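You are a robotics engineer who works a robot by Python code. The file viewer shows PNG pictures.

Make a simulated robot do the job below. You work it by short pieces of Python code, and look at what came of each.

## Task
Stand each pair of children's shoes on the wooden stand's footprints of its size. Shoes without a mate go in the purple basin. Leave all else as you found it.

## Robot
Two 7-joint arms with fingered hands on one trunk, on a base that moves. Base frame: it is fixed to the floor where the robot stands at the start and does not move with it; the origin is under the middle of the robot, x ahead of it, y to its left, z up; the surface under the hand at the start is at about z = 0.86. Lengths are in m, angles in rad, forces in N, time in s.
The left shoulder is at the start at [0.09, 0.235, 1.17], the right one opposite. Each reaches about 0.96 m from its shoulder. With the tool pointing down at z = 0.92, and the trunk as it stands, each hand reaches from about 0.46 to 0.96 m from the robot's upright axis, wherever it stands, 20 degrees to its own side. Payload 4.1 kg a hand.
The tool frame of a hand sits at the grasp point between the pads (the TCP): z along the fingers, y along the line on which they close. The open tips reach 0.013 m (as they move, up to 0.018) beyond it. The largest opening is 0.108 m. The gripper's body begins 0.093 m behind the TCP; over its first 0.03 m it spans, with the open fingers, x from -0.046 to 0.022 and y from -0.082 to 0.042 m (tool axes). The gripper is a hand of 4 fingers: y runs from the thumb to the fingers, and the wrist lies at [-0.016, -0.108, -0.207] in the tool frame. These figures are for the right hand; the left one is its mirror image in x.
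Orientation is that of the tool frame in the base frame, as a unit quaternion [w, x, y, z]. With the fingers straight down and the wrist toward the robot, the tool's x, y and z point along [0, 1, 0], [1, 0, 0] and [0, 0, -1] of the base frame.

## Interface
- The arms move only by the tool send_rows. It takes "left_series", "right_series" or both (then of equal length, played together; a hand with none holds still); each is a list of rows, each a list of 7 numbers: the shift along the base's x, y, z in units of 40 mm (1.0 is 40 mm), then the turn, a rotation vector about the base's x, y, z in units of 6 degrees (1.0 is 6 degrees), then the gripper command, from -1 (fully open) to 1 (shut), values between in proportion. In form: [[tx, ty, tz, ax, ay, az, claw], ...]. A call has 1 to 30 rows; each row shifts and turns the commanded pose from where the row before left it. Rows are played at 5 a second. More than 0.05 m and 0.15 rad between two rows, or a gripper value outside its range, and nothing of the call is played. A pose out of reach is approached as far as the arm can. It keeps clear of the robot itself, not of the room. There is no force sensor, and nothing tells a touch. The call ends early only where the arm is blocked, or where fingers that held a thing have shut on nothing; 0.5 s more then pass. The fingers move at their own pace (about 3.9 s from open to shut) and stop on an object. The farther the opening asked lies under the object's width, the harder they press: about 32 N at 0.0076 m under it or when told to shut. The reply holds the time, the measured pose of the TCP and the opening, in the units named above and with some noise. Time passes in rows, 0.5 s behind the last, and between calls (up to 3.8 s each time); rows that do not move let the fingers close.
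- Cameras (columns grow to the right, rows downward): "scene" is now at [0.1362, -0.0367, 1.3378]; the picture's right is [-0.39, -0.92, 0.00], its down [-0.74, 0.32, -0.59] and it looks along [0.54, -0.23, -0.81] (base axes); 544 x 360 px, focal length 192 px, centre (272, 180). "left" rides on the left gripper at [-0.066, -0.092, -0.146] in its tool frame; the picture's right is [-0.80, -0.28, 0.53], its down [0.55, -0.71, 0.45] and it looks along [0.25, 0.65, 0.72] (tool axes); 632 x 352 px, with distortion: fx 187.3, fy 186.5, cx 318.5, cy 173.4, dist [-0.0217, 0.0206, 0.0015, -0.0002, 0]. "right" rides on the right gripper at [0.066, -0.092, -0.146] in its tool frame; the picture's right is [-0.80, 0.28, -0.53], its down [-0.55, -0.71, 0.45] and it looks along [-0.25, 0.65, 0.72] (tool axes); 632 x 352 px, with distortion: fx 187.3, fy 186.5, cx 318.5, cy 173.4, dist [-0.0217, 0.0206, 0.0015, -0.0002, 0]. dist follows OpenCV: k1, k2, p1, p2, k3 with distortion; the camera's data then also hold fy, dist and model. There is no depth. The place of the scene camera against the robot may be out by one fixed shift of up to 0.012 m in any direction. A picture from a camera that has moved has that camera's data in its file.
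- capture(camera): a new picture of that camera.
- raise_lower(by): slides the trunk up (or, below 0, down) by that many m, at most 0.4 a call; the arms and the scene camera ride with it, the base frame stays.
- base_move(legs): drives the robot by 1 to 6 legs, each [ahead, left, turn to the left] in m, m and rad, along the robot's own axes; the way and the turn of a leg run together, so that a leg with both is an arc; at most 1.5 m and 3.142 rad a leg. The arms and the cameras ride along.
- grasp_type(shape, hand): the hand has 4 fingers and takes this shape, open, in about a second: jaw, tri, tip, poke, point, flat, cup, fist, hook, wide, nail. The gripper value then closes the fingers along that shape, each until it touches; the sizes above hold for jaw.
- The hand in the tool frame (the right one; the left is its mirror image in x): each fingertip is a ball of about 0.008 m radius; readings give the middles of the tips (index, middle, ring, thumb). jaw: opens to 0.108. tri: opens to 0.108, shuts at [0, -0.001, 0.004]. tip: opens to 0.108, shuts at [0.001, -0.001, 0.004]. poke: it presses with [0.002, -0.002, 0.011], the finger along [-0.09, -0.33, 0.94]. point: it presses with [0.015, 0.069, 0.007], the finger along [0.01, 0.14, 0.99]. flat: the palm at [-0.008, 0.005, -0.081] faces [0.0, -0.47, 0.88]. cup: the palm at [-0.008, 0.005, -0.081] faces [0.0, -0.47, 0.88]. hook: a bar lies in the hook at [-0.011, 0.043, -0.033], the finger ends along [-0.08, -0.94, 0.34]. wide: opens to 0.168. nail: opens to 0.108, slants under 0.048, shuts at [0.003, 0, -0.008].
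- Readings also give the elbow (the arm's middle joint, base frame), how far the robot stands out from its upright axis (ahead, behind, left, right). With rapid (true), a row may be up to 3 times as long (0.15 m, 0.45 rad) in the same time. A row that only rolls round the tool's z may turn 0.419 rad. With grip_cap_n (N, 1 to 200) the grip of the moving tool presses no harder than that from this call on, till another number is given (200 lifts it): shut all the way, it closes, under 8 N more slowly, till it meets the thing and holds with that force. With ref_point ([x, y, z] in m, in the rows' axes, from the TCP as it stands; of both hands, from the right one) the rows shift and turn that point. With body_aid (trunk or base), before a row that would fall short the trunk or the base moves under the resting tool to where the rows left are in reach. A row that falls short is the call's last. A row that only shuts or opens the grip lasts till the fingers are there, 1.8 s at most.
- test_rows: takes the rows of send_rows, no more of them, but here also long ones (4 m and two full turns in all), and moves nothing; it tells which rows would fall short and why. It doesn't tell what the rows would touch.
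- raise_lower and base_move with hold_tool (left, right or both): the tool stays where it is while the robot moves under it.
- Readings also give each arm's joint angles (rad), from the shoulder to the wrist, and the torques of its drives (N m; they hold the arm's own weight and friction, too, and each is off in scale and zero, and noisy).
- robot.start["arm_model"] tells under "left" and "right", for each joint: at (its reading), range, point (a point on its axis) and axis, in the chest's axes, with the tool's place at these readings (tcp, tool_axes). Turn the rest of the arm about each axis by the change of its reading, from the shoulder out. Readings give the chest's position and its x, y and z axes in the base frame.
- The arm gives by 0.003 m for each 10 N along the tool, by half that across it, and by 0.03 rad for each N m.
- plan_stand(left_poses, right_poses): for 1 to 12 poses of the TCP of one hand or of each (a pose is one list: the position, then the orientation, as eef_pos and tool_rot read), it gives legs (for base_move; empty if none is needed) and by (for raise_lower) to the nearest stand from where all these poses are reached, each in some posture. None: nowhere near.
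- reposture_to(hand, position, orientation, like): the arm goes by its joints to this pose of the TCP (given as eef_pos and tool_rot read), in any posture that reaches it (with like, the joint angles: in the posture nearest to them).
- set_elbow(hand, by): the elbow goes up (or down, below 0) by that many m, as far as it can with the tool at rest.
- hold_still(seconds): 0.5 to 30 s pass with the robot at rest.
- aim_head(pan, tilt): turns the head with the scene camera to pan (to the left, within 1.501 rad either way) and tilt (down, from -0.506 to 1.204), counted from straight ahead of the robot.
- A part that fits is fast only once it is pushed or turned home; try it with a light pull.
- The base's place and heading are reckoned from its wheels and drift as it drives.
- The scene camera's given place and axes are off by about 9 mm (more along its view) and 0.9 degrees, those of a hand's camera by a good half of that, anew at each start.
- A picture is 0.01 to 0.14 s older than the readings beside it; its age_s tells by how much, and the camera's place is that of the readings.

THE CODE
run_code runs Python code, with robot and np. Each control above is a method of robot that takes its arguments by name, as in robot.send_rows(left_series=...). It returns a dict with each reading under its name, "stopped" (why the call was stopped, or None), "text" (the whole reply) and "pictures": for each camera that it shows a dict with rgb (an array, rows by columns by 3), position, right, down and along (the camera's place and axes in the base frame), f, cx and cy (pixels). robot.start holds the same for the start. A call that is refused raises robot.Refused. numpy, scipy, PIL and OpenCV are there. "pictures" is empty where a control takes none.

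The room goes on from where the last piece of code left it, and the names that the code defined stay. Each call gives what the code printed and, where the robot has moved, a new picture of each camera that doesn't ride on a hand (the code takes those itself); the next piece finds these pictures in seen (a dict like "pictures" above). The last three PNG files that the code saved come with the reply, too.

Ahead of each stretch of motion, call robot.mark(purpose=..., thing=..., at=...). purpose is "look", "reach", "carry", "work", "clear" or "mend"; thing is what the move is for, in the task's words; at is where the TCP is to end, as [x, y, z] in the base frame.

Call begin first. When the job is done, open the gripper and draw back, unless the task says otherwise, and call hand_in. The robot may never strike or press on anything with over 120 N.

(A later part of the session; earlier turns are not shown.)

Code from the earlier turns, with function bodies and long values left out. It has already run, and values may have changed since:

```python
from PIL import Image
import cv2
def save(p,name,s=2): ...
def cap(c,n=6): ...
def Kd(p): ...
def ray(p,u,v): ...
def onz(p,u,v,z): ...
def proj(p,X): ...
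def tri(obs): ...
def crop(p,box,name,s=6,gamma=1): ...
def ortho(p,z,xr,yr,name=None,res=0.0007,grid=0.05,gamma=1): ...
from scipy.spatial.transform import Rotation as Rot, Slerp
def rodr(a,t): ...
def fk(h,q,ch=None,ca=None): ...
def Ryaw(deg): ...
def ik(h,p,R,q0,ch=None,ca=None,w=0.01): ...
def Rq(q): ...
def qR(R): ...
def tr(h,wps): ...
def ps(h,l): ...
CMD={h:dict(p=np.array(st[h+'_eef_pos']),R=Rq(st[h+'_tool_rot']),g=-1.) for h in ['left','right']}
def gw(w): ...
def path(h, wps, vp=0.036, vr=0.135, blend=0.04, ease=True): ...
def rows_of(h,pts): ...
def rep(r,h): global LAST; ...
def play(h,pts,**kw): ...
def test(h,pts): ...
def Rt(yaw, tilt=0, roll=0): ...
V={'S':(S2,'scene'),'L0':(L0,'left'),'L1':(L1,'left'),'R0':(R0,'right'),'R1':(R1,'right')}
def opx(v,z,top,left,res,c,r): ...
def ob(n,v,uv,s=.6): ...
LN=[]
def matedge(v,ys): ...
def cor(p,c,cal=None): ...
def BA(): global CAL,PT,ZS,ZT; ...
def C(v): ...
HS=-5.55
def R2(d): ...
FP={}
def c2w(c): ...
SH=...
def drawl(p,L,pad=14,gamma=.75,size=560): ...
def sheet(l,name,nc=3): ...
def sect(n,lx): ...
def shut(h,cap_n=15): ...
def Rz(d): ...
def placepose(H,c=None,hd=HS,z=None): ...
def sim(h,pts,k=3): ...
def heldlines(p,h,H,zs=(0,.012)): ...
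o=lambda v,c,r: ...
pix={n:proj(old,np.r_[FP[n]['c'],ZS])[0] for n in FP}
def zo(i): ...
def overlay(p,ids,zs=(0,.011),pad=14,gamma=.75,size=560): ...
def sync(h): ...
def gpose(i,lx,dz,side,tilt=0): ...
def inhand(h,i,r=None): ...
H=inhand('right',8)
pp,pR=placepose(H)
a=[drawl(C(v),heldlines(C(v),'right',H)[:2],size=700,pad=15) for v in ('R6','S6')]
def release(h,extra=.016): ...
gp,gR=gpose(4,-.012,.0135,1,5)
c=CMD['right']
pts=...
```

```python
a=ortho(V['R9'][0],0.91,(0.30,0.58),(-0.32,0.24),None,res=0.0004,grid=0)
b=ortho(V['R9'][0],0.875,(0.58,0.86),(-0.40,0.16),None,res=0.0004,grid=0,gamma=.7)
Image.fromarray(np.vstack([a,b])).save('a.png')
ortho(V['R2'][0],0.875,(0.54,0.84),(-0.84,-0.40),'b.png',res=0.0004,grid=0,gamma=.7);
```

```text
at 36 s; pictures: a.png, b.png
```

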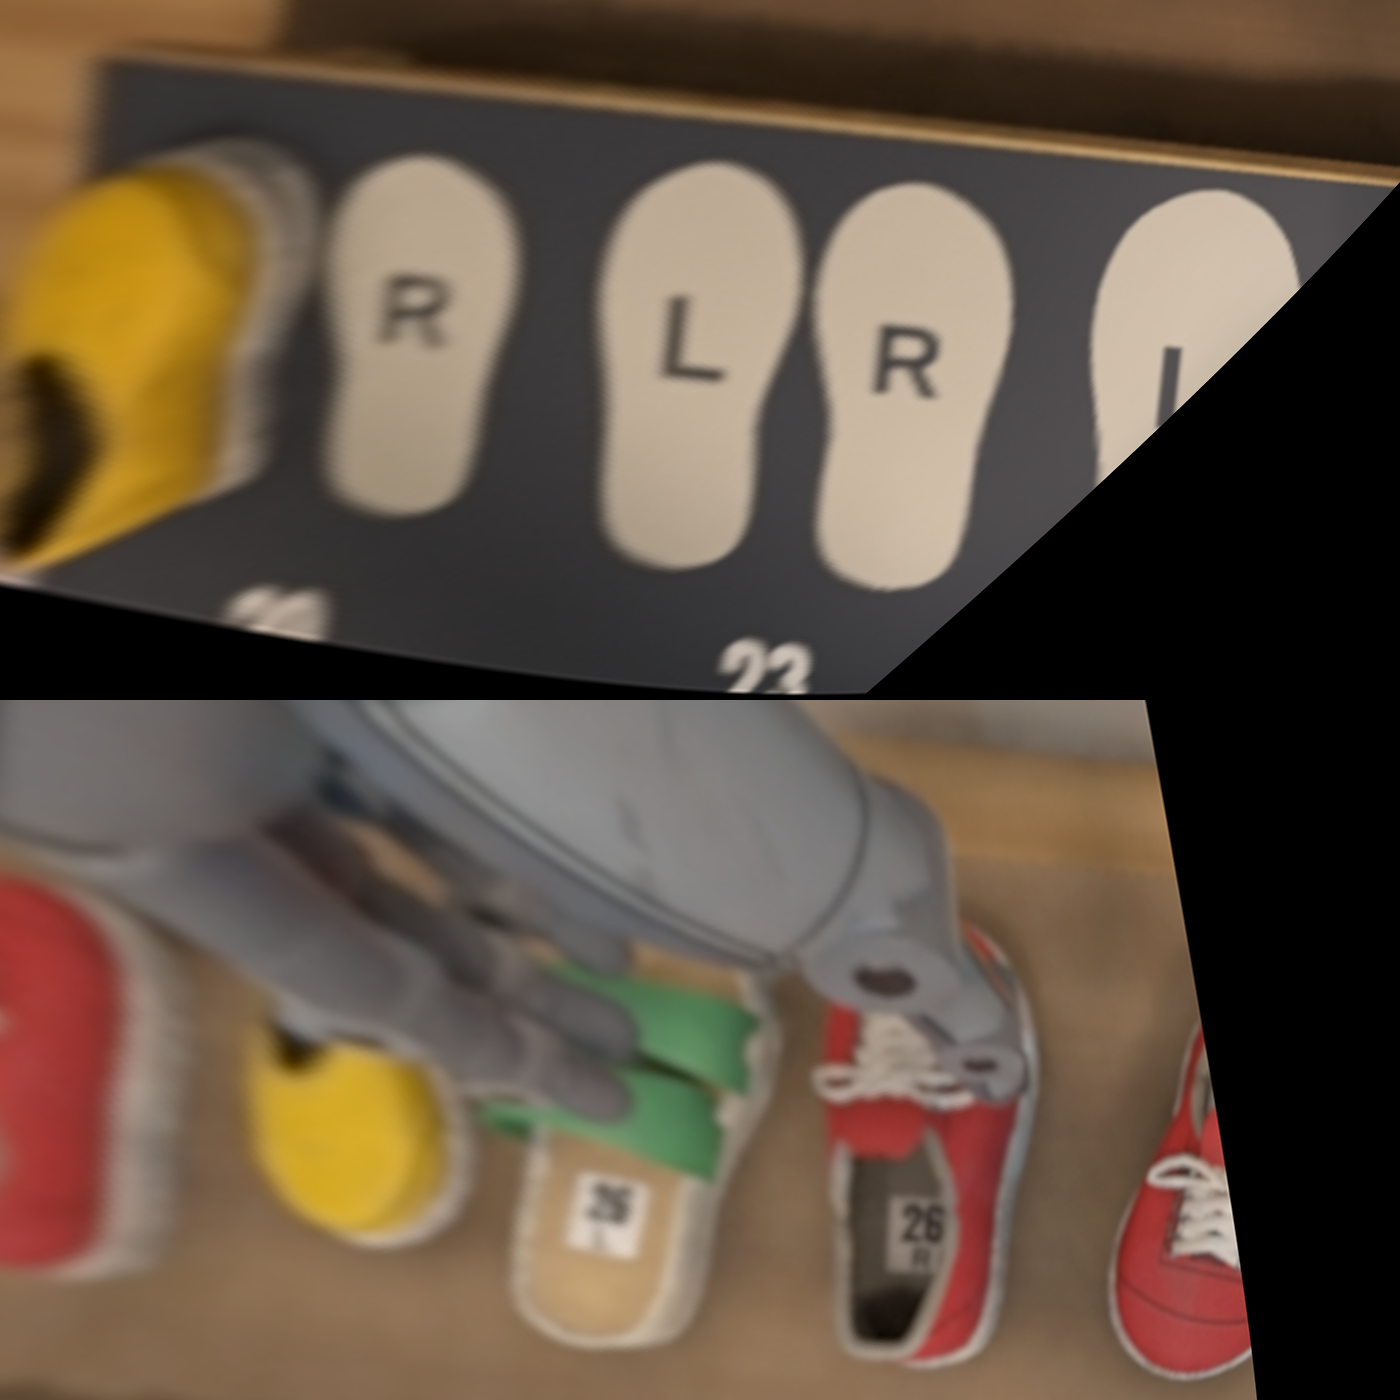

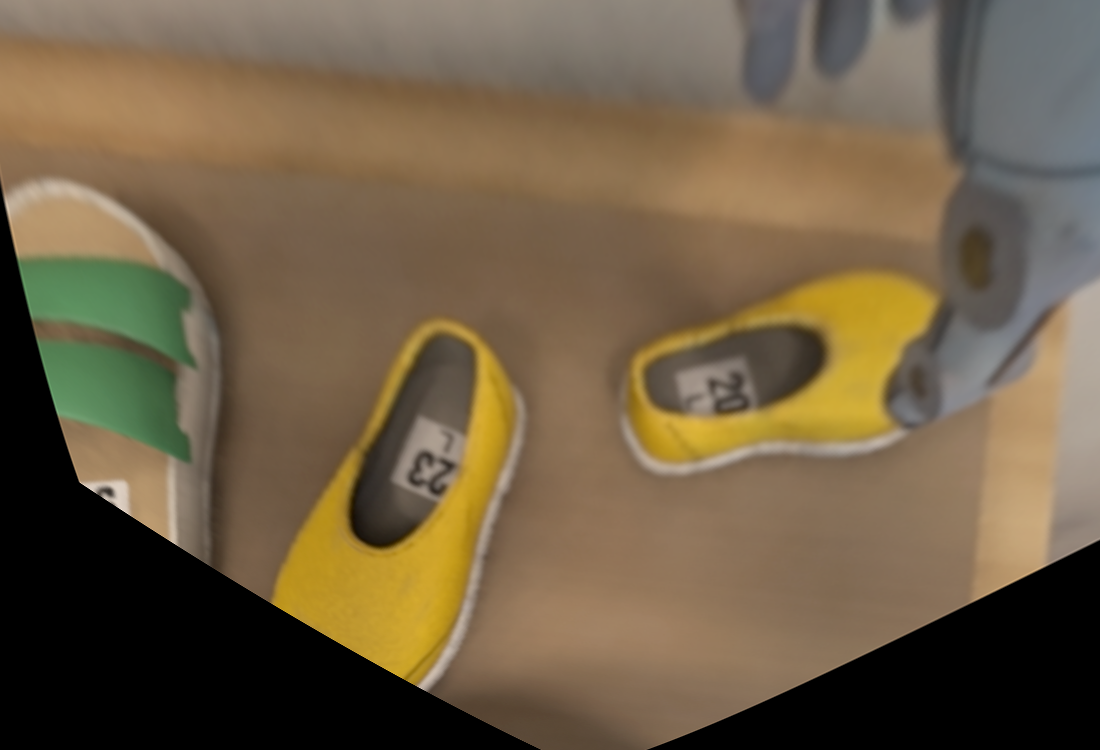

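```python
o=lambda c,r: opx('R9',.91,.58,.24,.0004,c,r)
for n,uv,s in [('R20',(413,312),.5),('L23',(669,372),.5),('R23',(907,361),.5),('h20R',(394,516),1.2),('h23L',(671,568),1.2),('h23R',(882,590),1.2),('t23R',(918,182),1.2),('t26L',(1217,190),1.5),('cFL',(103,60),.8)]: ob('s_'+n,'R9',o(*uv),s)
ob('gL','R9',opx('R9',.875,.86,.16,.0004,607,516),.4)
ob('y7','R2',opx('R2',.875,.84,-.40,.0004,372,547),1)
for c_,r_ in [(1000,152),(1100,162)]: LN.append(('R9',opx('R9',.875,.86,.16,.0004,c_,r_)))
matedge('R2',[-.43,-.55,-.62,-.72])
BA()
for n in FP: FP[n]['c']=onz(C('S'),*pix[n],ZS)[:2];print(n,FP[n]['c'])
sheet([overlay(C(v),[i],pad=8,zs=(0,.014)) for v,i in [('R9',4),('R0',4),('S',4),('R0',5),('R1',5),('R9',5)]],'b.png')
```

```text
R2 -0.43 0.781; R2 -0.55 0.7711; R2 -0.62 0.7612; R2 -0.72 0.7495; 
rms
0.630585286445887
max
3.283009967220078
{'scene': array([ 0.0006,  0.0059, -0.0197,  0.0054,  0.0004,  0.0219]), 'left': array([-0.0032, -0.0052, -0.0056,  0.0057,  0.0019,  0.0001]), 'right': array([-0.0015, -0.001 , -0.0015,  0.0003,  0.0066, -0.0036])}
[0.8687 0.915  0.8288 0.1002]
[0.002  0.002  0.0012 0.0029 0.0032 0.0017 0.0013 0.001  0.0011 0.0019 0.0033 0.0019 0.0008 0.0007 0.0009 0.002  0.0023 0.0012 0.0017 0.0009 0.0013 0.0013]
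{'gL': array([ 0.652 , -0.0934,  0.8883]), 'gR': array([ 0.6275, -0.4478,  0.8883]), 'l23': array([0.6781, 0.1278, 0.8844]), 'lace': array([0.7158, 0.1018, 0.9108]), 's_20': array([0.3331, 0.1219, 0.915 ]), 's_L20': array([0.4535, 0.1583, 0.915 ]), 's_L23': array([ 0.4341, -0.0324,  0.9149]), 's_L26': array([ 0.4133, -0.2277,  0.9149]), 's_R20': array([0.4581, 0.0667, 0.9151]), 's_R23': array([ 0.4388, -0.1266,  0.915 ]), 's_R26': array([ 0.4177, -0.3265,  0.915 ]), 's_cFL': array([0.56  , 0.196 , 0.9149]), 's_cFR': array([ 0.4999, -0.3972,  0.915 ]), 's_cNL': array([0.324 , 0.2201, 0.915 ]), 's_h20L': array([0.3869, 0.1554, 0.915 ]), 's_h20R': array([0.3801, 0.074 , 0.915 ]), 's_h23L': array([ 0.3589, -0.0359,  0.915 ]), 's_h23R': array([ 0.3505, -0.1181,  0.915 ]), 's_t23R': array([ 0.5081, -0.1298,  0.915 ]), 's_t26L': array([ 0.5055, -0.2472,  0.915 ]), 's_t26R': array([ 0.4974, -0.3292,  0.915 ]), 't_mFL': array([0.8442, 0.1836, 0.8687]), 'y2': array([0.7023, 0.0135, 0.8989]), 'y7': array([ 0.6151, -0.5591,  0.9014])}
20L [0.457 0.148]
20R [0.449 0.069]
23L [ 0.438 -0.042]
23R [ 0.429 -0.126]
26L [ 0.418 -0.238]
26R [ 0.409 -0.326]
at 36 s; pictures: b.png
```

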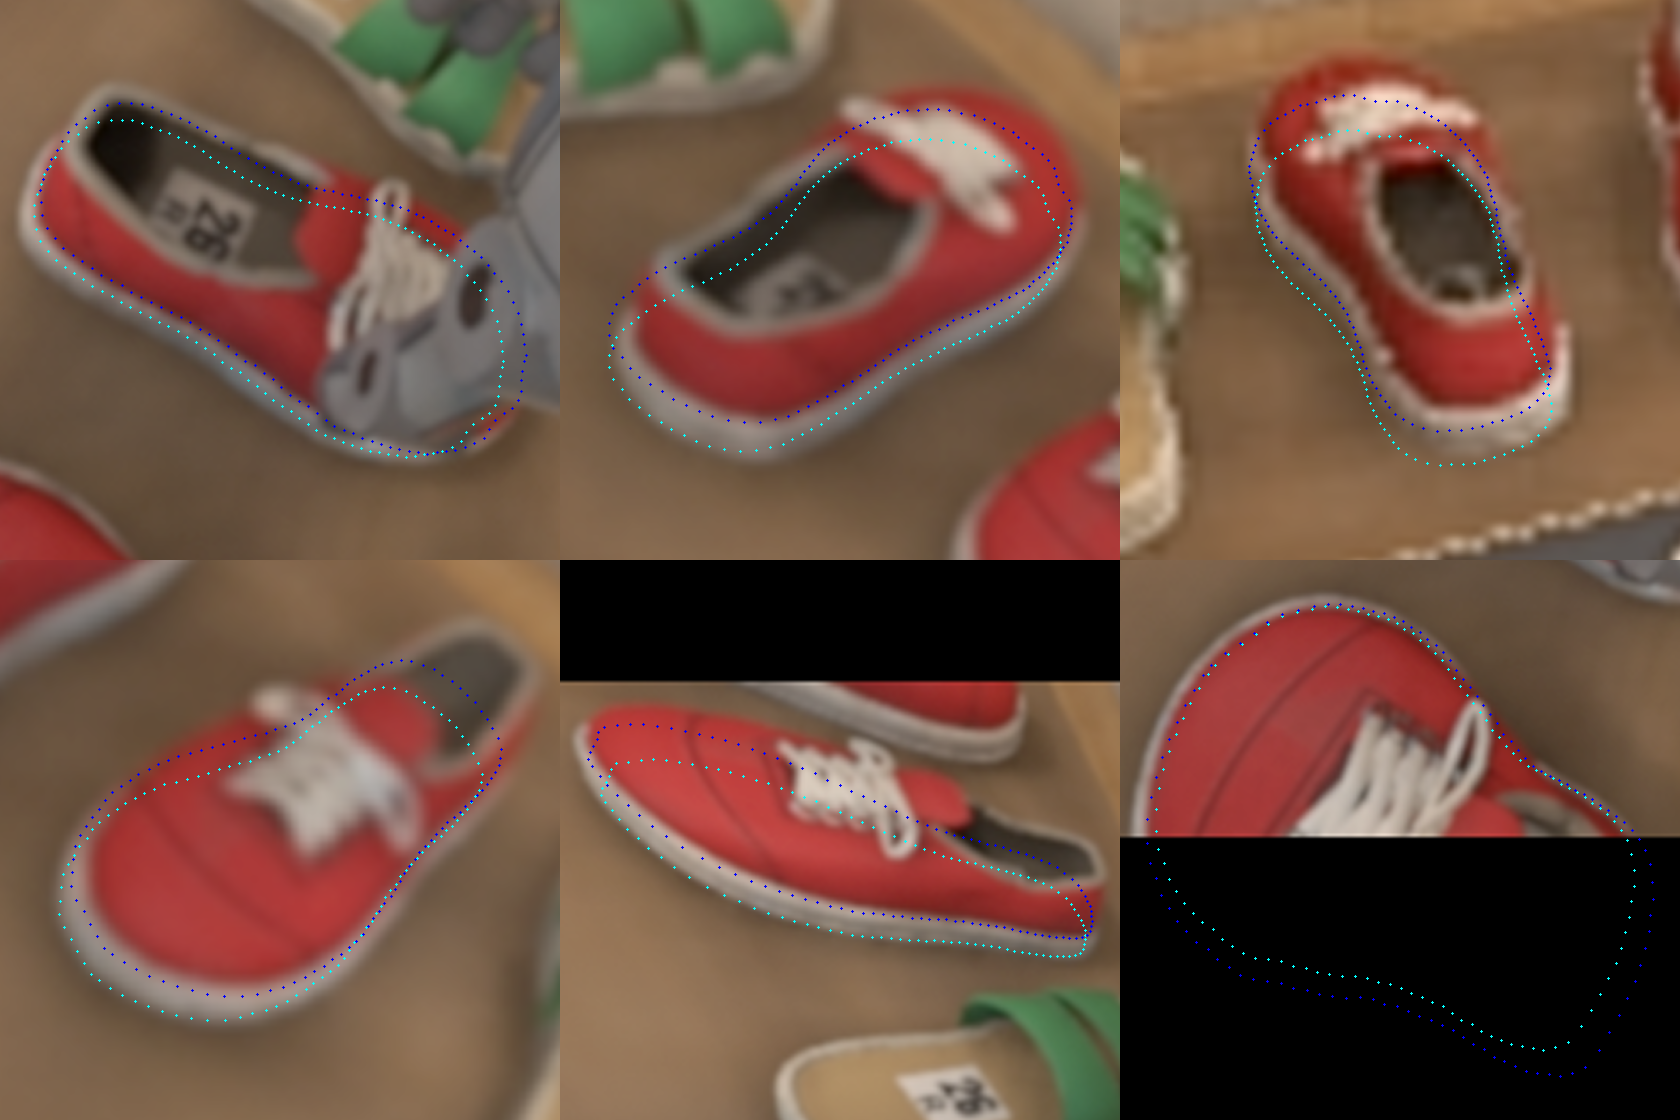

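```python
ZT=.867;SH[4]=['26R',.682,-.2135,-4];SH[5]=['23L',.667,-.3285,167]
gp,gR=gpose(4,-.012,.013,1,5);print(gp)
play('right',path('right',[(gp,gR,gw(.078))],vp=.024));print(LAST['right_fingertips'])
shut('right',8);H=inhand('right',4)
V['R10']=(cap('right'),'right');V['S10']=(cap('scene'),'scene')
A0=[drawl(C(v),heldlines(C(v),'right',H,(0,.014))[:2],size=700,pad=15) for v in ('R10','S10')];sheet(A0,'a.png',2)
BC=np.array([.376,-.612])
pp,pR=placepose(H,BC+[0,-.038],-4,ZT+.005);print(pp)
pts=path('right',[(gp+[0,0,.10],gR,1),(np.r_[pp[:2],1.01]+[.04,.06,0],pR,1),(np.r_[pp[:2],.985],pR,1),(pp,pR,1)]);test('right',pts);sim('right',pts)
```

```text
[ 0.67  -0.215  0.88 ]
right t 38.0 stopped None pos [0.6705, -0.2112, 0.8836] err [0.6 3.6 3.6] rot err [-0.1 -0.6 -0.2] w 0.0807 
   q [0.894, 0.771, -0.545, 1.503, 1.632, -1.51, -0.773] elbow [0.3757, -0.4475, 1.0243] chest [0.0049, 0.0031, 1.1585] 
   tq [11.87, 7.36, 8.49, 4.81, -0.1, 0.4, -0.06]
[[0.0084, 0.0475, 0.0046], [-0.01, 0.0465, 0.0041], [-0.0273, 0.0464, 0.0006], [-0.0047, -0.046, 0.0034]]
right t 40.4 stopped None pos [0.6709, -0.2116, 0.8832] err [1.  3.2 3.2] rot err [ 0.3 -0.5 -0.3] w 0.0613 
   q [0.894, 0.771, -0.543, 1.504, 1.634, -1.51, -0.771] elbow [0.3737, -0.4449, 1.0236] chest [0.006, 0.0013, 1.1571] 
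   tq [17.63, 8.71, 8.4, 4.38, -0.47, 0.07, -0.05]
[[0.0088, 0.0327, 0.0038], [-0.0104, 0.0363, 0.0042], [-0.0269, 0.0395, -0.0003], [-0.0047, -0.0441, 0.0024]]
[ 0.365 -0.648  0.888]
23 rows: every row is in reach
0 [ 0.67  -0.215  0.892] [ 0.911  0.775 -0.541  1.483  1.649 -1.534 -0.774] 0.0 elbow [ 0.381 -0.444  1.03 ]
3 [ 0.662 -0.226  0.973] [ 0.989  0.844 -0.486  1.537  1.737 -1.622 -0.684] 0.0 elbow [ 0.385 -0.458  1.068]
6 [ 0.606 -0.305  0.987] [ 0.847  1.032 -0.365  1.687  1.86  -1.657 -0.707] 0.0 elbow [ 0.327 -0.521  1.074]
9 [ 0.545 -0.39   0.994] [ 0.654  1.224 -0.208  1.759  1.996 -1.684 -0.812] 0.0 elbow [ 0.253 -0.573  1.09 ]
12 [ 0.485 -0.475  1.001] [ 0.406  1.394 -0.014  1.742  2.121 -1.721 -0.983] 0.0 elbow [ 0.179 -0.605  1.117]
15 [ 0.425 -0.56   1.008] [ 0.103  1.496  0.244  1.641  2.194 -1.81  -1.182] 0.0 elbow [ 0.118 -0.618  1.14 ]
18 [ 0.372 -0.637  0.981] [-0.106  1.471  0.418  1.499  2.137 -1.919 -1.389] 0.0 elbow [ 0.084 -0.619  1.13 ]
21 [ 0.365 -0.648  0.899] [-0.117  1.366  0.329  1.474  2.013 -1.858 -1.504] 0.0 elbow [ 0.078 -0.614  1.088]
22 [ 0.365 -0.648  0.888] [-0.114  1.353  0.314  1.471  1.998 -1.849 -1.516] 0.0 elbow [ 0.079 -0.613  1.082]
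at 40 s; pictures: scene, a.png
```

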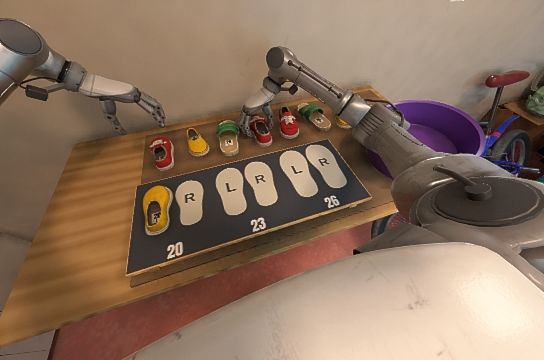

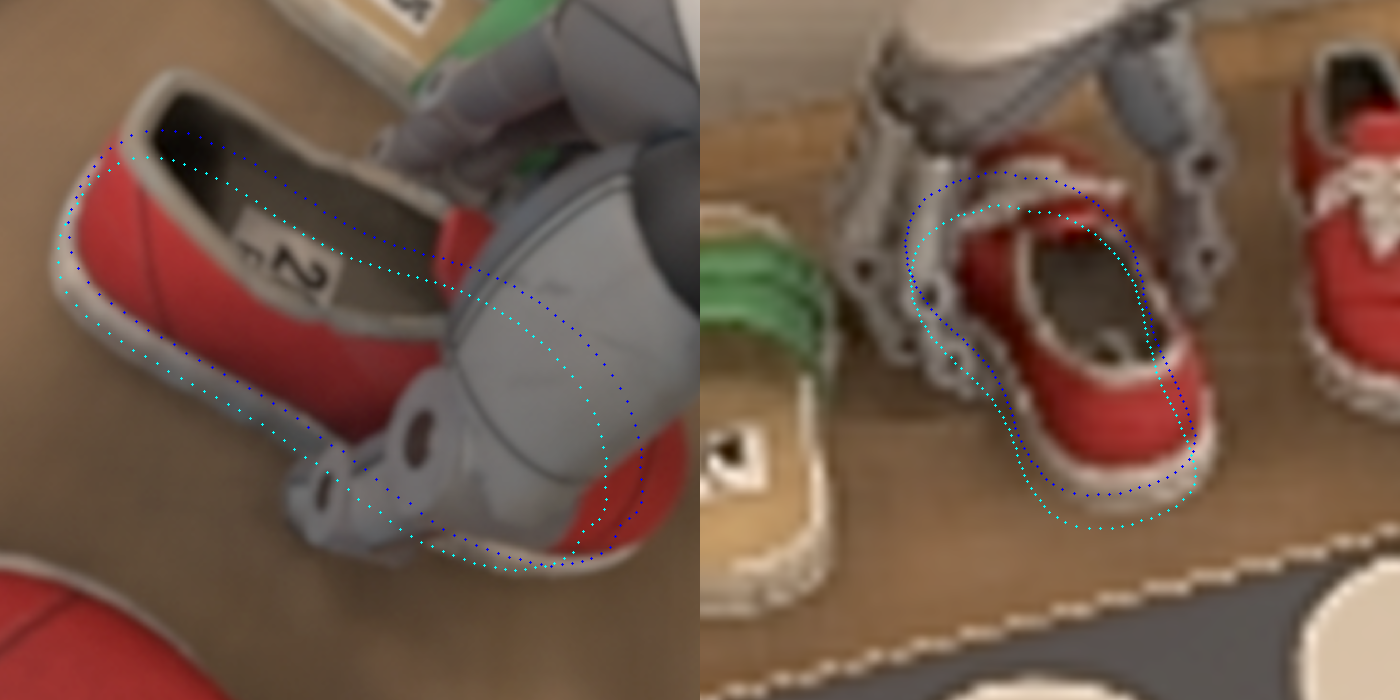

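```python
ZT=.870;H=inhand('right',4)
pp,pR=placepose(H,BC+[0,-.038],-4,ZT+.005)
robot.mark(purpose='carry',thing='red shoe 26 without a mate',at=list(pp))
play('right',[(gp+[0,0,z],gR,1) for z in (.003,.004,.006,.014,.028,.04)]);print(LAST['right_fingertips'])
V['R11']=(cap('right'),'right');V['S11']=(cap('scene'),'scene')
def cmp(vs,box,s=4,name='b.png',gamma=.7):
    l=[np.array(Image.fromarray((255*(V[v][0]['rgb']/255.)**gamma).astype(np.uint8)).crop(box).resize(((box[2]-box[0])*s,(box[3]-box[1])*s),Image.BICUBIC)) for v in vs]
    for im in l:
        for x in range(0,im.shape[1],50):
            for y in range(0,im.shape[0],50): cv2.circle(im,(x,y),1,(0,255,255),-1)
    sheet(l,name,2)
cmp(['R10','R11'],(200,130,400,310))
sheet([drawl(C(v),heldlines(C(v),'right',H,(0,.012))[:2],size=700,pad=15) for v in ('R11','S11')],'a.png',2)
```

```text
right t 42.2 stopped None pos [0.6706, -0.214, 0.9212] err [0.7 0.8 1.2] rot err [ 0.3 -0.4 -0.3] w 0.0605 
   q [0.937, 0.794, -0.52, 1.527, 1.667, -1.553, -0.721] elbow [0.3792, -0.4536, 1.042] chest [0.0068, -0.0014, 1.1578] 
   tq [24.57, 9.51, 9.87, 4.65, 0.05, 0.49, -0.06]
[[0.0088, 0.0327, 0.0038], [-0.009, 0.0347, 0.0033], [-0.0275, 0.0383, 0.0005], [-0.0047, -0.0441, 0.0024]]
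at 42 s; pictures: scene, b.png, a.png
```

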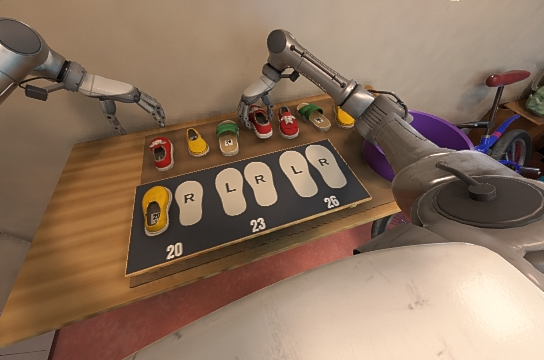

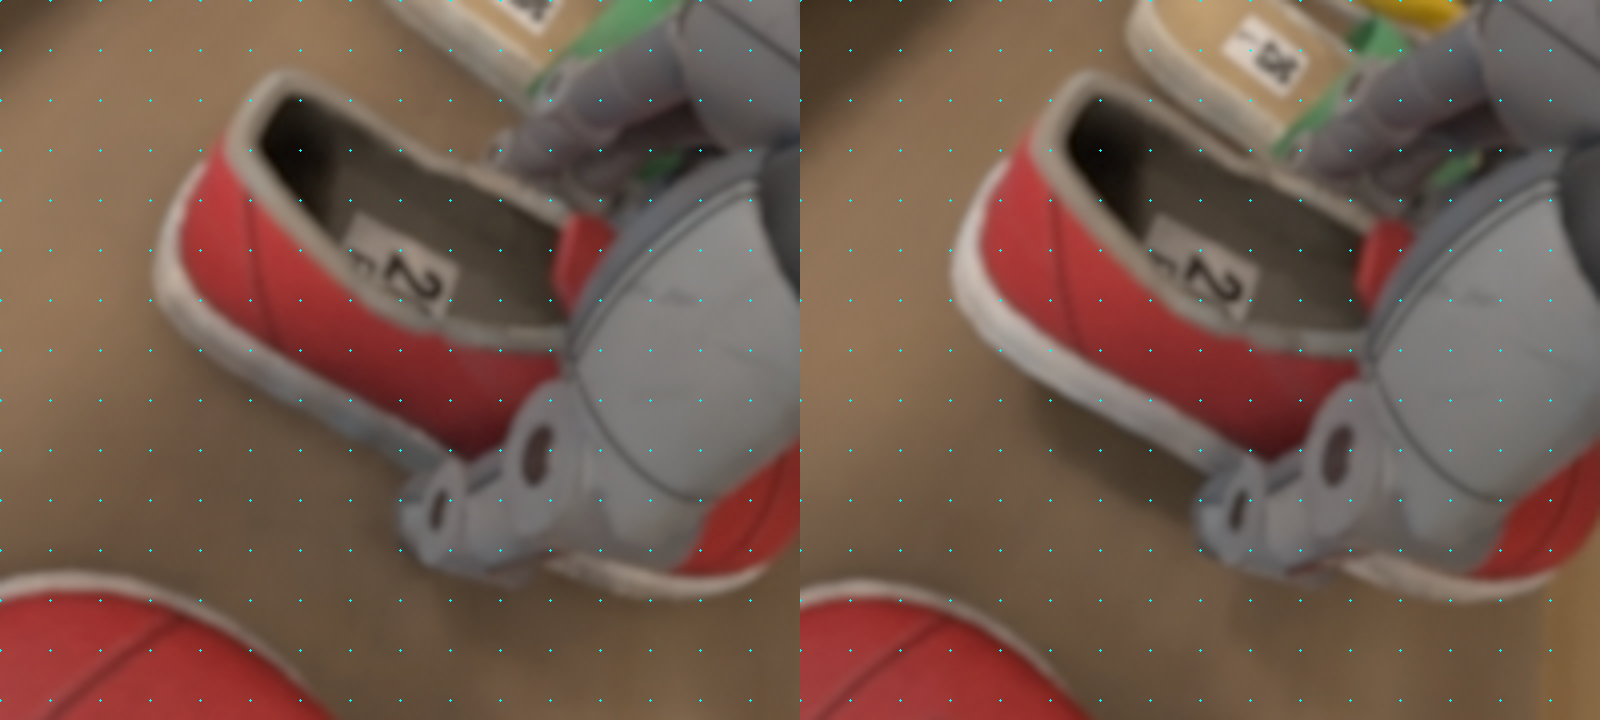

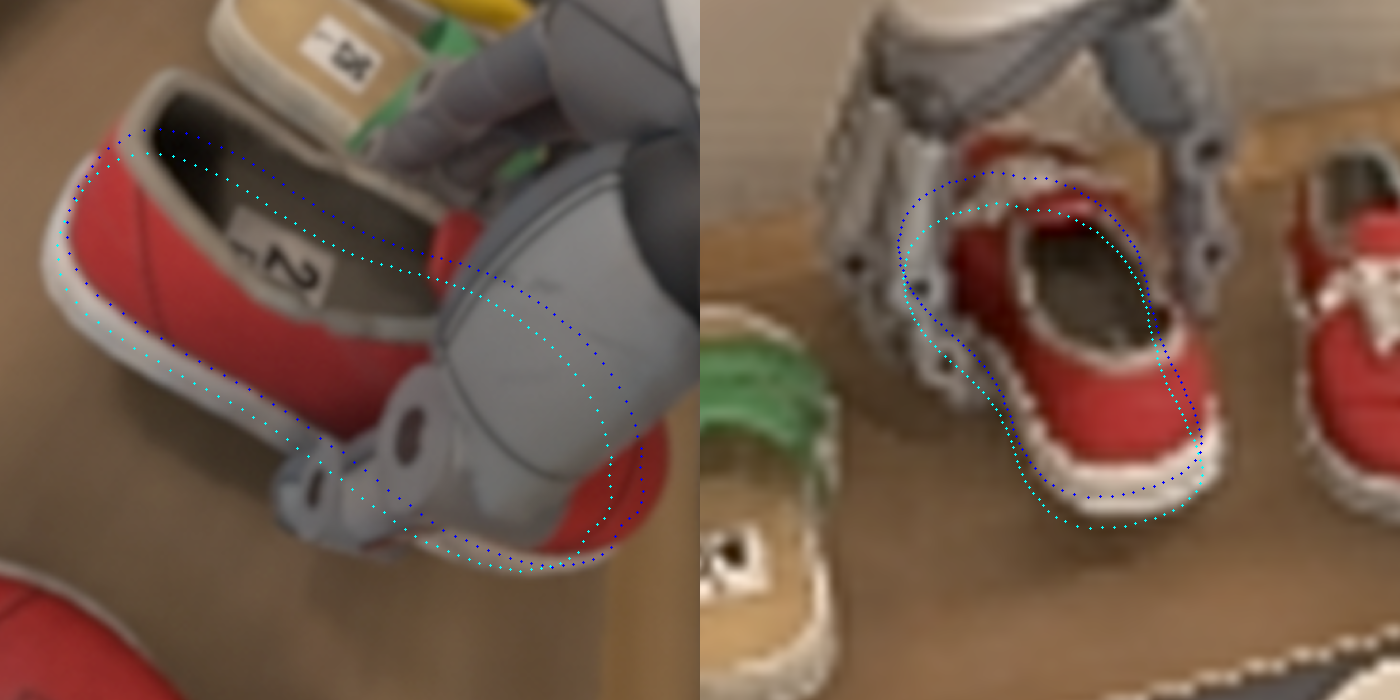

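```python
pp,pR=placepose(H,BC+[0,-.043],-4,ZT+.006)
pts=path('right',[(gp+[-.01,-.01,.11],gR,1),(np.r_[pp[:2],1.02]+[.04,.06,0],pR,1),(np.r_[pp[:2],.985],pR,1),(pp+[0,0,.006],pR,1)])+[(pp+[0,0,.002],pR,1),(pp,pR,1)]
play('right',pts);print(LAST['right_fingertips'])
V['R12']=(cap('right'),'right');V['S12']=(cap('scene'),'scene');cmp(['R10','R12'],(200,130,400,310));save(V['R12'][0],'a.png');crop(V['S12'][0],(340,60,500,200),'c.png',6,.7)
```

```text
right t 47.5 stopped None pos [0.3649, -0.6523, 0.8885] err [ 0.   0.8 -0.7] rot err [ 0.1 -0.2 -0.1] w 0.0603 
   q [-0.169, 1.48, 0.209, 1.459, 2.128, -1.721, -1.59] elbow [0.0738, -0.6228, 1.1239] chest [0.0042, -0.0018, 1.1564] 
   tq [7.11, 23.2, 10.67, 1.74, 0.07, -0.17, 0.03]
[[0.0088, 0.0327, 0.0038], [-0.0104, 0.0356, 0.0038], [-0.0275, 0.0383, 0.0005], [-0.0047, -0.0441, 0.0024]]
at 47 s; pictures: scene, b.png, a.png, c.png
```

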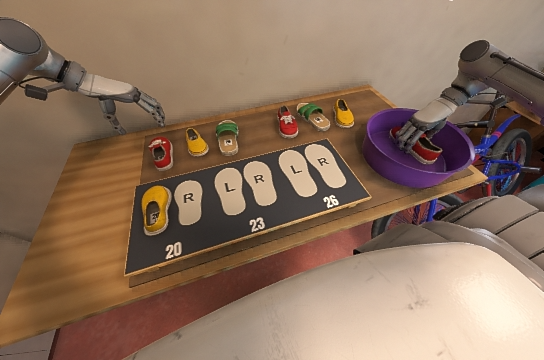

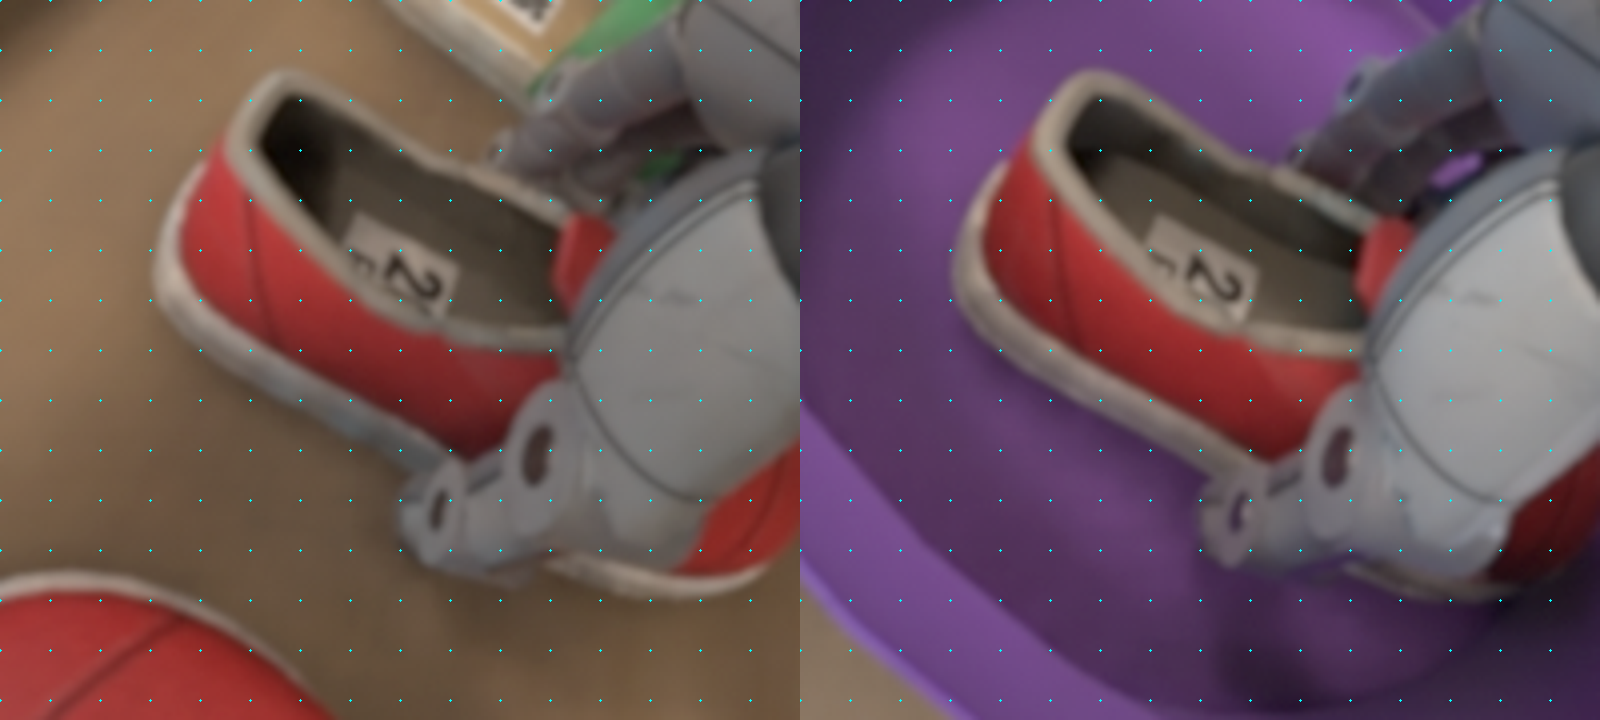

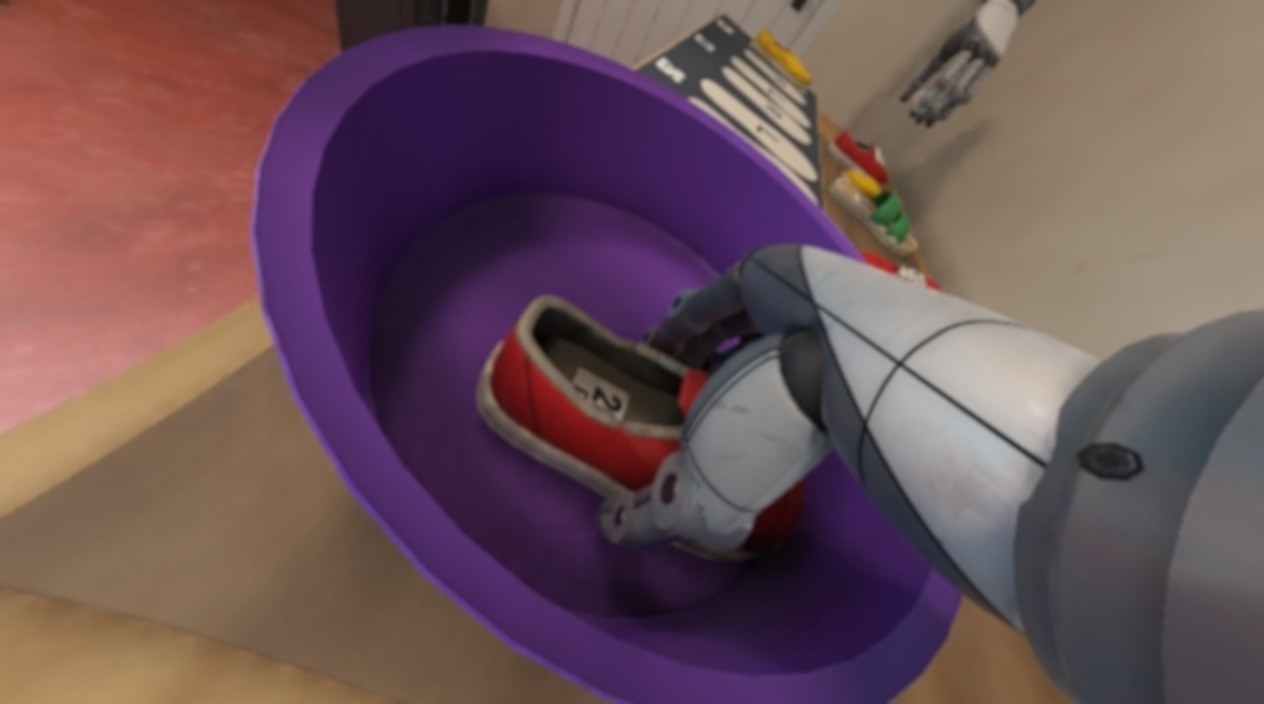

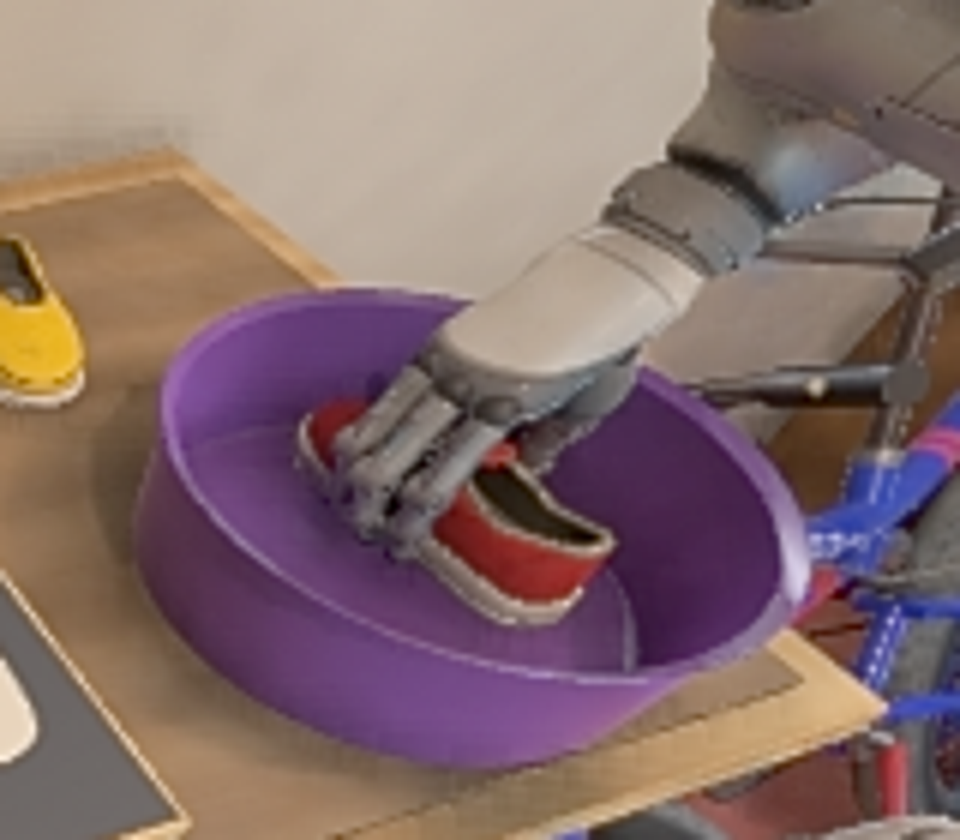

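```python
robot.mark(purpose='clear',thing='red shoe 26 without a mate',at=list(pp+[0,0,.1]))
release('right',.022)
def lortho(p,pose,z,res=.0003,gamma=.6):
    n,x,y,hd=pose;xs=np.arange(.08,-.08,-res);ys=np.arange(.045,-.045,-res);Y,X=np.meshgrid(ys,xs)
    w=np.stack([X.ravel(),Y.ravel()],1)@R2(hd).T+[x,y];uv=proj(p,np.c_[w,np.full(len(w),z)]).astype(np.float32)
    im=cv2.remap((255*(p['rgb']/255.)**gamma).astype(np.uint8),uv[:,0].reshape(X.shape),uv[:,1].reshape(X.shape),cv2.INTER_CUBIC)
    for a in np.arange(-.07,.08,.01):
        for b in np.arange(-.04,.041,.01): cv2.circle(im,(int(round((.045-b)/res)),int(round((.08-a)/res))),2 if abs(a)<1e-6 or abs(b)<1e-6 else 1,(0,255,255),-1)
    return im
po=['20L',.494,.1035,21]
sheet([lortho(C(v),po,ZS+dz) for v in ('R4','R5') for dz in (0,.008,.02,.028,.035)],'a.png',5)
crop(V['R9'][0],(215,0,300,70),'b.png',12,.8)
print(tri([(C('R1'),*opx('R1',.875,.85,-.15,.0004,1052,503)),(C('R2'),*opx('R2',.875,.84,-.40,.0004,430,473))]))
```

```text
right t 49.1 stopped None pos [0.3649, -0.6518, 0.8885] err [ 0.   1.3 -0.7] rot err [ 0.1 -0.2 -0.1] w 0.0823 
   q [-0.173, 1.48, 0.211, 1.461, 2.128, -1.719, -1.588] elbow [0.072, -0.6207, 1.1262] chest [0.0042, -0.0017, 1.1564] 
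   tq [7.01, 22.15, 10.12, 1.63, 0.08, -0.22, -0.01]
[[0.0094, 0.0471, 0.0036], [-0.0104, 0.0496, 0.0041], [-0.0271, 0.0484, -0.0003], [-0.0059, -0.05, 0.003]]
(array([ 0.653, -0.569,  0.869]), [array([ 0.2, -0.2]), array([-0.2,  0.3])])
at 49 s; pictures: scene, a.png, b.png
```

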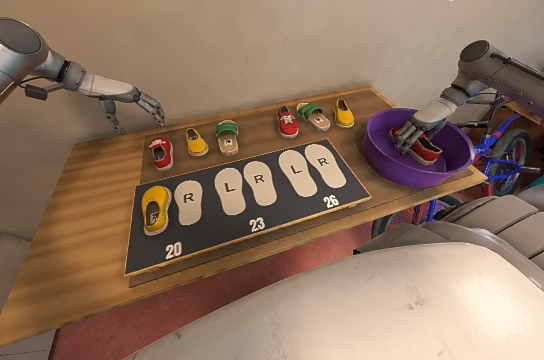

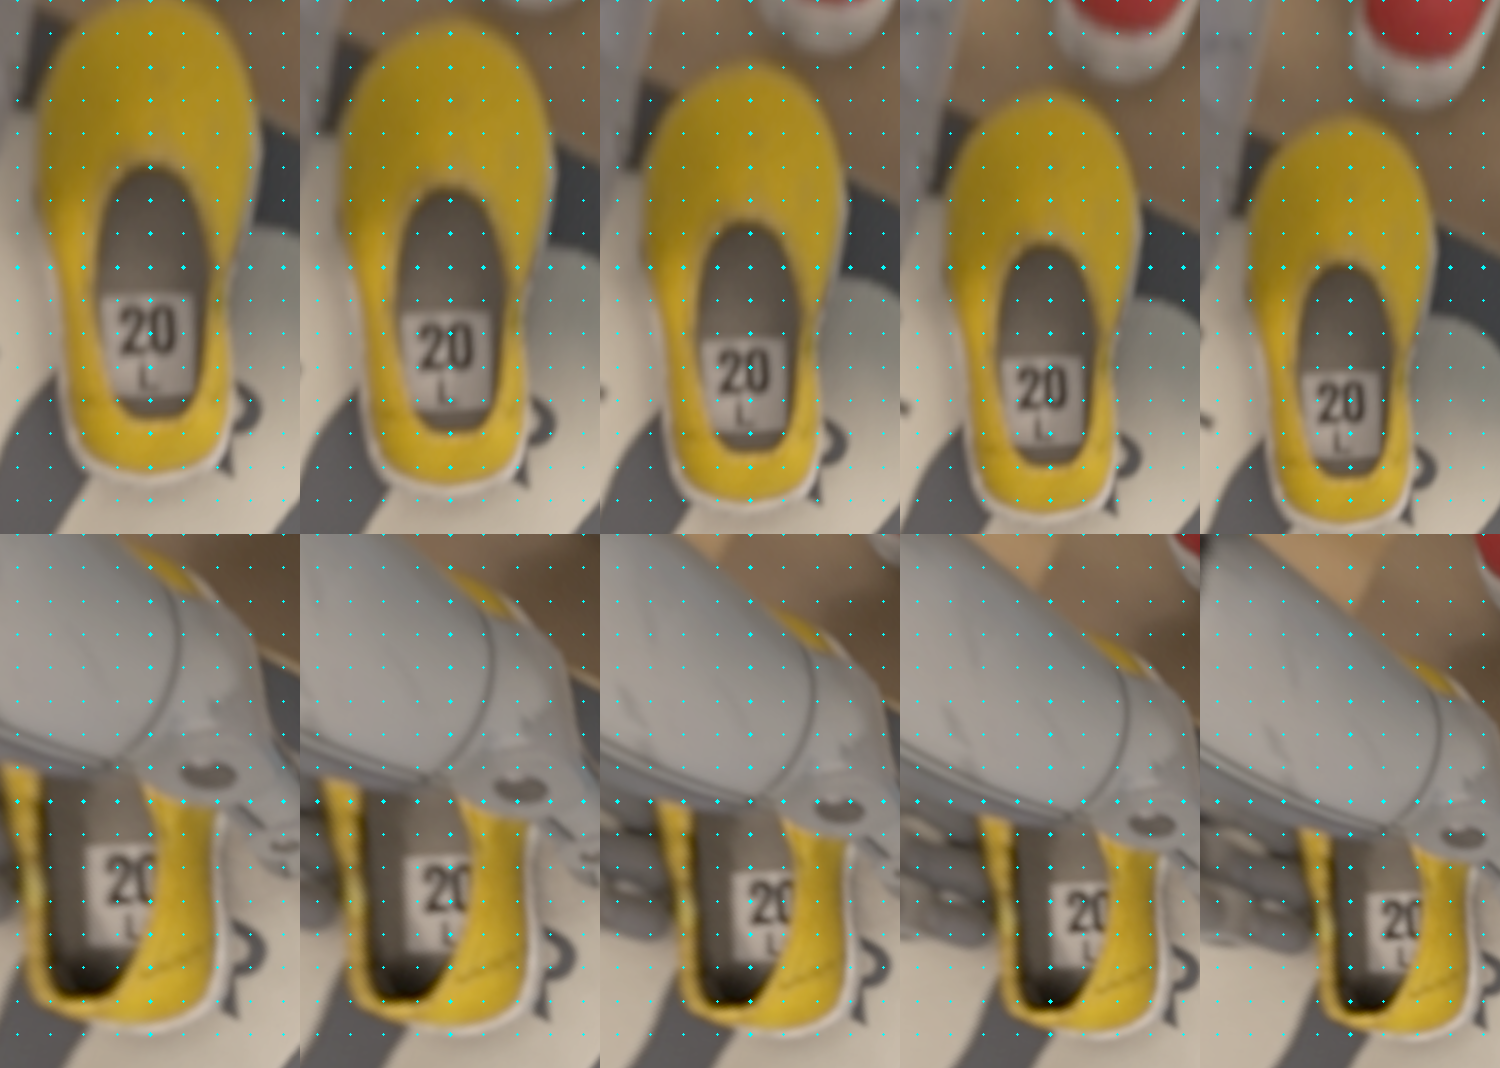

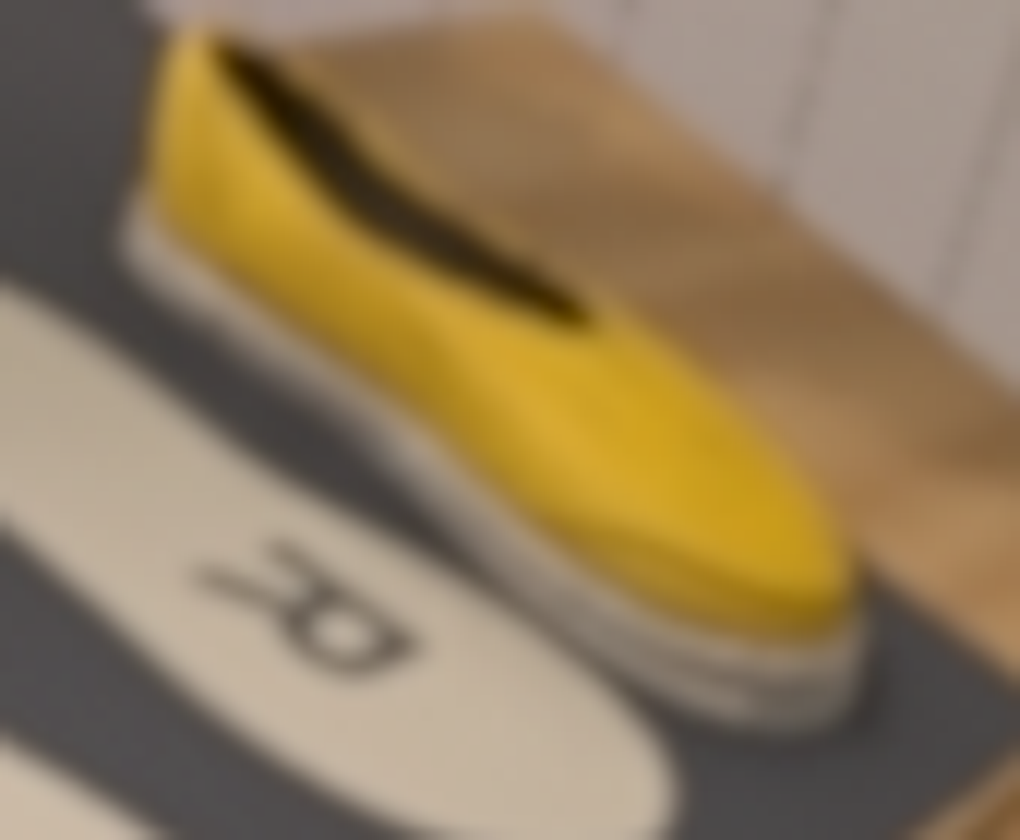

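```python
def simseq(h,seq,dz):
    q=np.array(LAST[h+'_joint angles']);ch=np.array(LAST['chest position'])+[0,0,dz];p,R,_=fk(h,q,ch)
    for name,P_,Y in seq:
        Q=Rt(*Y);sl=Slerp([0,1],Rot.from_matrix([R,Q]))
        for s in np.linspace(0,1,7)[1:]: q,e=ik(h,p+(np.array(P_)-p)*s,sl(s).as_matrix(),q,ch=ch,w=.004)
        p,R=np.array(P_),Q
        if name: print(dz,name,q,round(e,4),'elbow',fk(h,q,ch)[2][3])
for dz in (0,.1):
    simseq('right',[('7',[.643,-.563,.888],(70,5)),('basin',[.39,-.565,.893],(86,5)),('',[.62,-.36,1.0],(-10,5)),('5',[.68,-.333,.884],(-103,5)),('',[.58,-.18,1.0],(-10,5)),('23L',[.425,-.04,.93],(84,5)),('6',[.655,-.446,.884],(94,5)),('26R',[.395,-.326,.93],(84,5))],dz)
    simseq('left',[('1',[.695,.126,.884],(-90,-5)),('23R',[.417,-.126,.93],(-96,-5)),('3',[.675,-.096,.884],(-100,-5)),('26L',[.405,-.235,.93],(-96,-5)),('',[.62,-.05,1.0],(0,-5)),('2',[.733,.018,.888],(98,-5)),('',[.62,.05,1.0],(0,-5)),('20R',[.42,.07,.933],(-96,-5))],dz)
```

```text
0 7 [ 0.881  1.033 -0.322  0.833  1.667 -1.73  -1.304] 0.0001 elbow [ 0.33  -0.523  1.083]
0 basin [-0.118  1.396  0.233  1.723  2.071 -1.665 -1.315] 0.0 elbow [ 0.078 -0.618  1.095]
0 5 [ 1.243  0.882 -1.317  1.621  1.16  -1.977  2.774] 0.0 elbow [ 0.412 -0.442  1.129]
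0 23L [ 1.605  1.08  -1.712  2.452  1.343 -0.534  0.328] 0.0001 elbow [ 0.386 -0.467  1.257]
0 6 [ 1.255  1.102 -1.304  0.958  2.321 -1.516 -1.572] 0.0001 elbow [ 0.367 -0.502  1.168]
0 26R [ 1.223  1.796 -1.374  2.357  2.239 -0.845 -0.92 ] 0.0 elbow [ 0.148 -0.602  1.269]
0 1 [ 1.102  0.674 -0.802  1.333  1.73  -1.389 -0.804] 0.0 elbow [0.425 0.392 1.065]
0 23R [ 1.1    0.422 -0.997  2.158  1.314 -1.29   0.15 ] 0.0 elbow [0.439 0.302 1.023]
0 3 [ 1.275  0.255 -0.875  1.085  1.635 -1.362 -0.785] 0.0001 elbow [0.461 0.222 1.071]
0 26L [ 1.177  0.151 -1.043  1.929  1.213 -1.295  0.195] 0.0 elbow [0.442 0.193 1.021]
0 2 [ 1.494  0.089 -1.375  0.816  1.184 -1.974  2.699] 0.0001 elbow [0.459 0.134 1.122]
0 20R [ 1.368  1.126 -1.356  2.413  1.717 -0.786 -0.168] 0.0001 elbow [0.369 0.498 1.202]
0.1 7 [ 0.897  0.905 -0.367  0.554  1.593 -1.63  -1.535] 0.0003 elbow [ 0.356 -0.489  1.156]
0.1 basin [-0.076  1.299  0.03   1.652  1.948 -1.552 -1.438] 0.0 elbow [ 0.084 -0.609  1.153]
0.1 5 [ 0.718  0.054  0.006  1.172 -0.569 -1.977  1.776] 0.0 elbow [ 0.352 -0.225  0.987]
0.1 23L [ 0.4    0.372 -0.519  2.33   1.045 -1.737 -0.196] 0.0 elbow [ 0.253 -0.351  0.935]
0.1 6 [ 0.85   0.738 -0.245  0.834  1.421 -1.833 -1.576] 0.0002 elbow [ 0.369 -0.447  1.111]
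0.1 26R [ 0.033  0.821  0.122  2.291  1.593 -1.747 -0.69 ] 0.0 elbow [ 0.113 -0.522  1.   ]
0.1 1 [ 1.011  0.591 -0.85   1.207  1.67  -1.297 -0.943] 0.0 elbow [0.416 0.373 1.12 ]
0.1 23R [ 0.902  0.374 -1.082  2.077  1.135 -1.254  0.01 ] 0.0 elbow [0.397 0.304 1.048]
0.1 3 [ 1.18   0.159 -0.897  0.913  1.57  -1.283 -0.949] 0.0001 elbow [0.445 0.197 1.127]
0.1 26L [ 0.961  0.098 -1.114  1.844  1.043 -1.267  0.049] 0.0 elbow [0.399 0.196 1.044]
0.1 2 [ 1.321 -0.201 -0.978  0.297  0.575 -1.79   2.449] 0.003 elbow [0.409 0.055 1.151]
0.1 20R [ 0.443  0.49  -0.493  2.311  1.273 -1.717 -0.356] 0.0 elbow [0.267 0.391 0.96 ]
at 49 s; pictures: none, as the robot has not moved
```

```python
ZS=.9155;ZT=.8705
SH[7]=['23L',.624,-.557,160]
gp,gR=gpose(7,-.02,.0185,-1,4);print(gp)
c=CMD['right']
pts=path('right',[(c['p']+[0,0,.115],c['R'],c['g']),(gp+[-.04,-.01,.115],gR,gw(.078)),(gp+[0,0,.07],gR,gw(.078))],blend=.03)
if test('right',pts+[(gp,gR,gw(.078))]):
    robot.mark(purpose='reach',thing='yellow shoe 23 without a mate',at=list(gp))
    play('right',pts)
    V['R13']=(cap('right'),'right');V['S13']=(cap('scene'),'scene');sheet([overlay(C(v),[7],zs=(0,.007),pad=10) for v in ('R13','R1','S')],'a.png',3)
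```

```text
[ 0.642 -0.566  0.889]
15 rows: every row is in reach
right t 52.5 stopped None pos [0.6427, -0.5669, 0.9593] err [ 0.6 -1.3  0.3] rot err [ 0.2 -0.2 -0.3] w 0.0777 
   q [0.913, 1.122, -0.311, 0.948, 1.733, -1.778, -1.194] elbow [0.3172, -0.5414, 1.1088] chest [0.0066, -0.001, 1.1574] 
   tq [20.26, 16.76, 7.44, 5.32, 0.15, 0.23, -0.05]
at 52 s; pictures: scene, a.png
```

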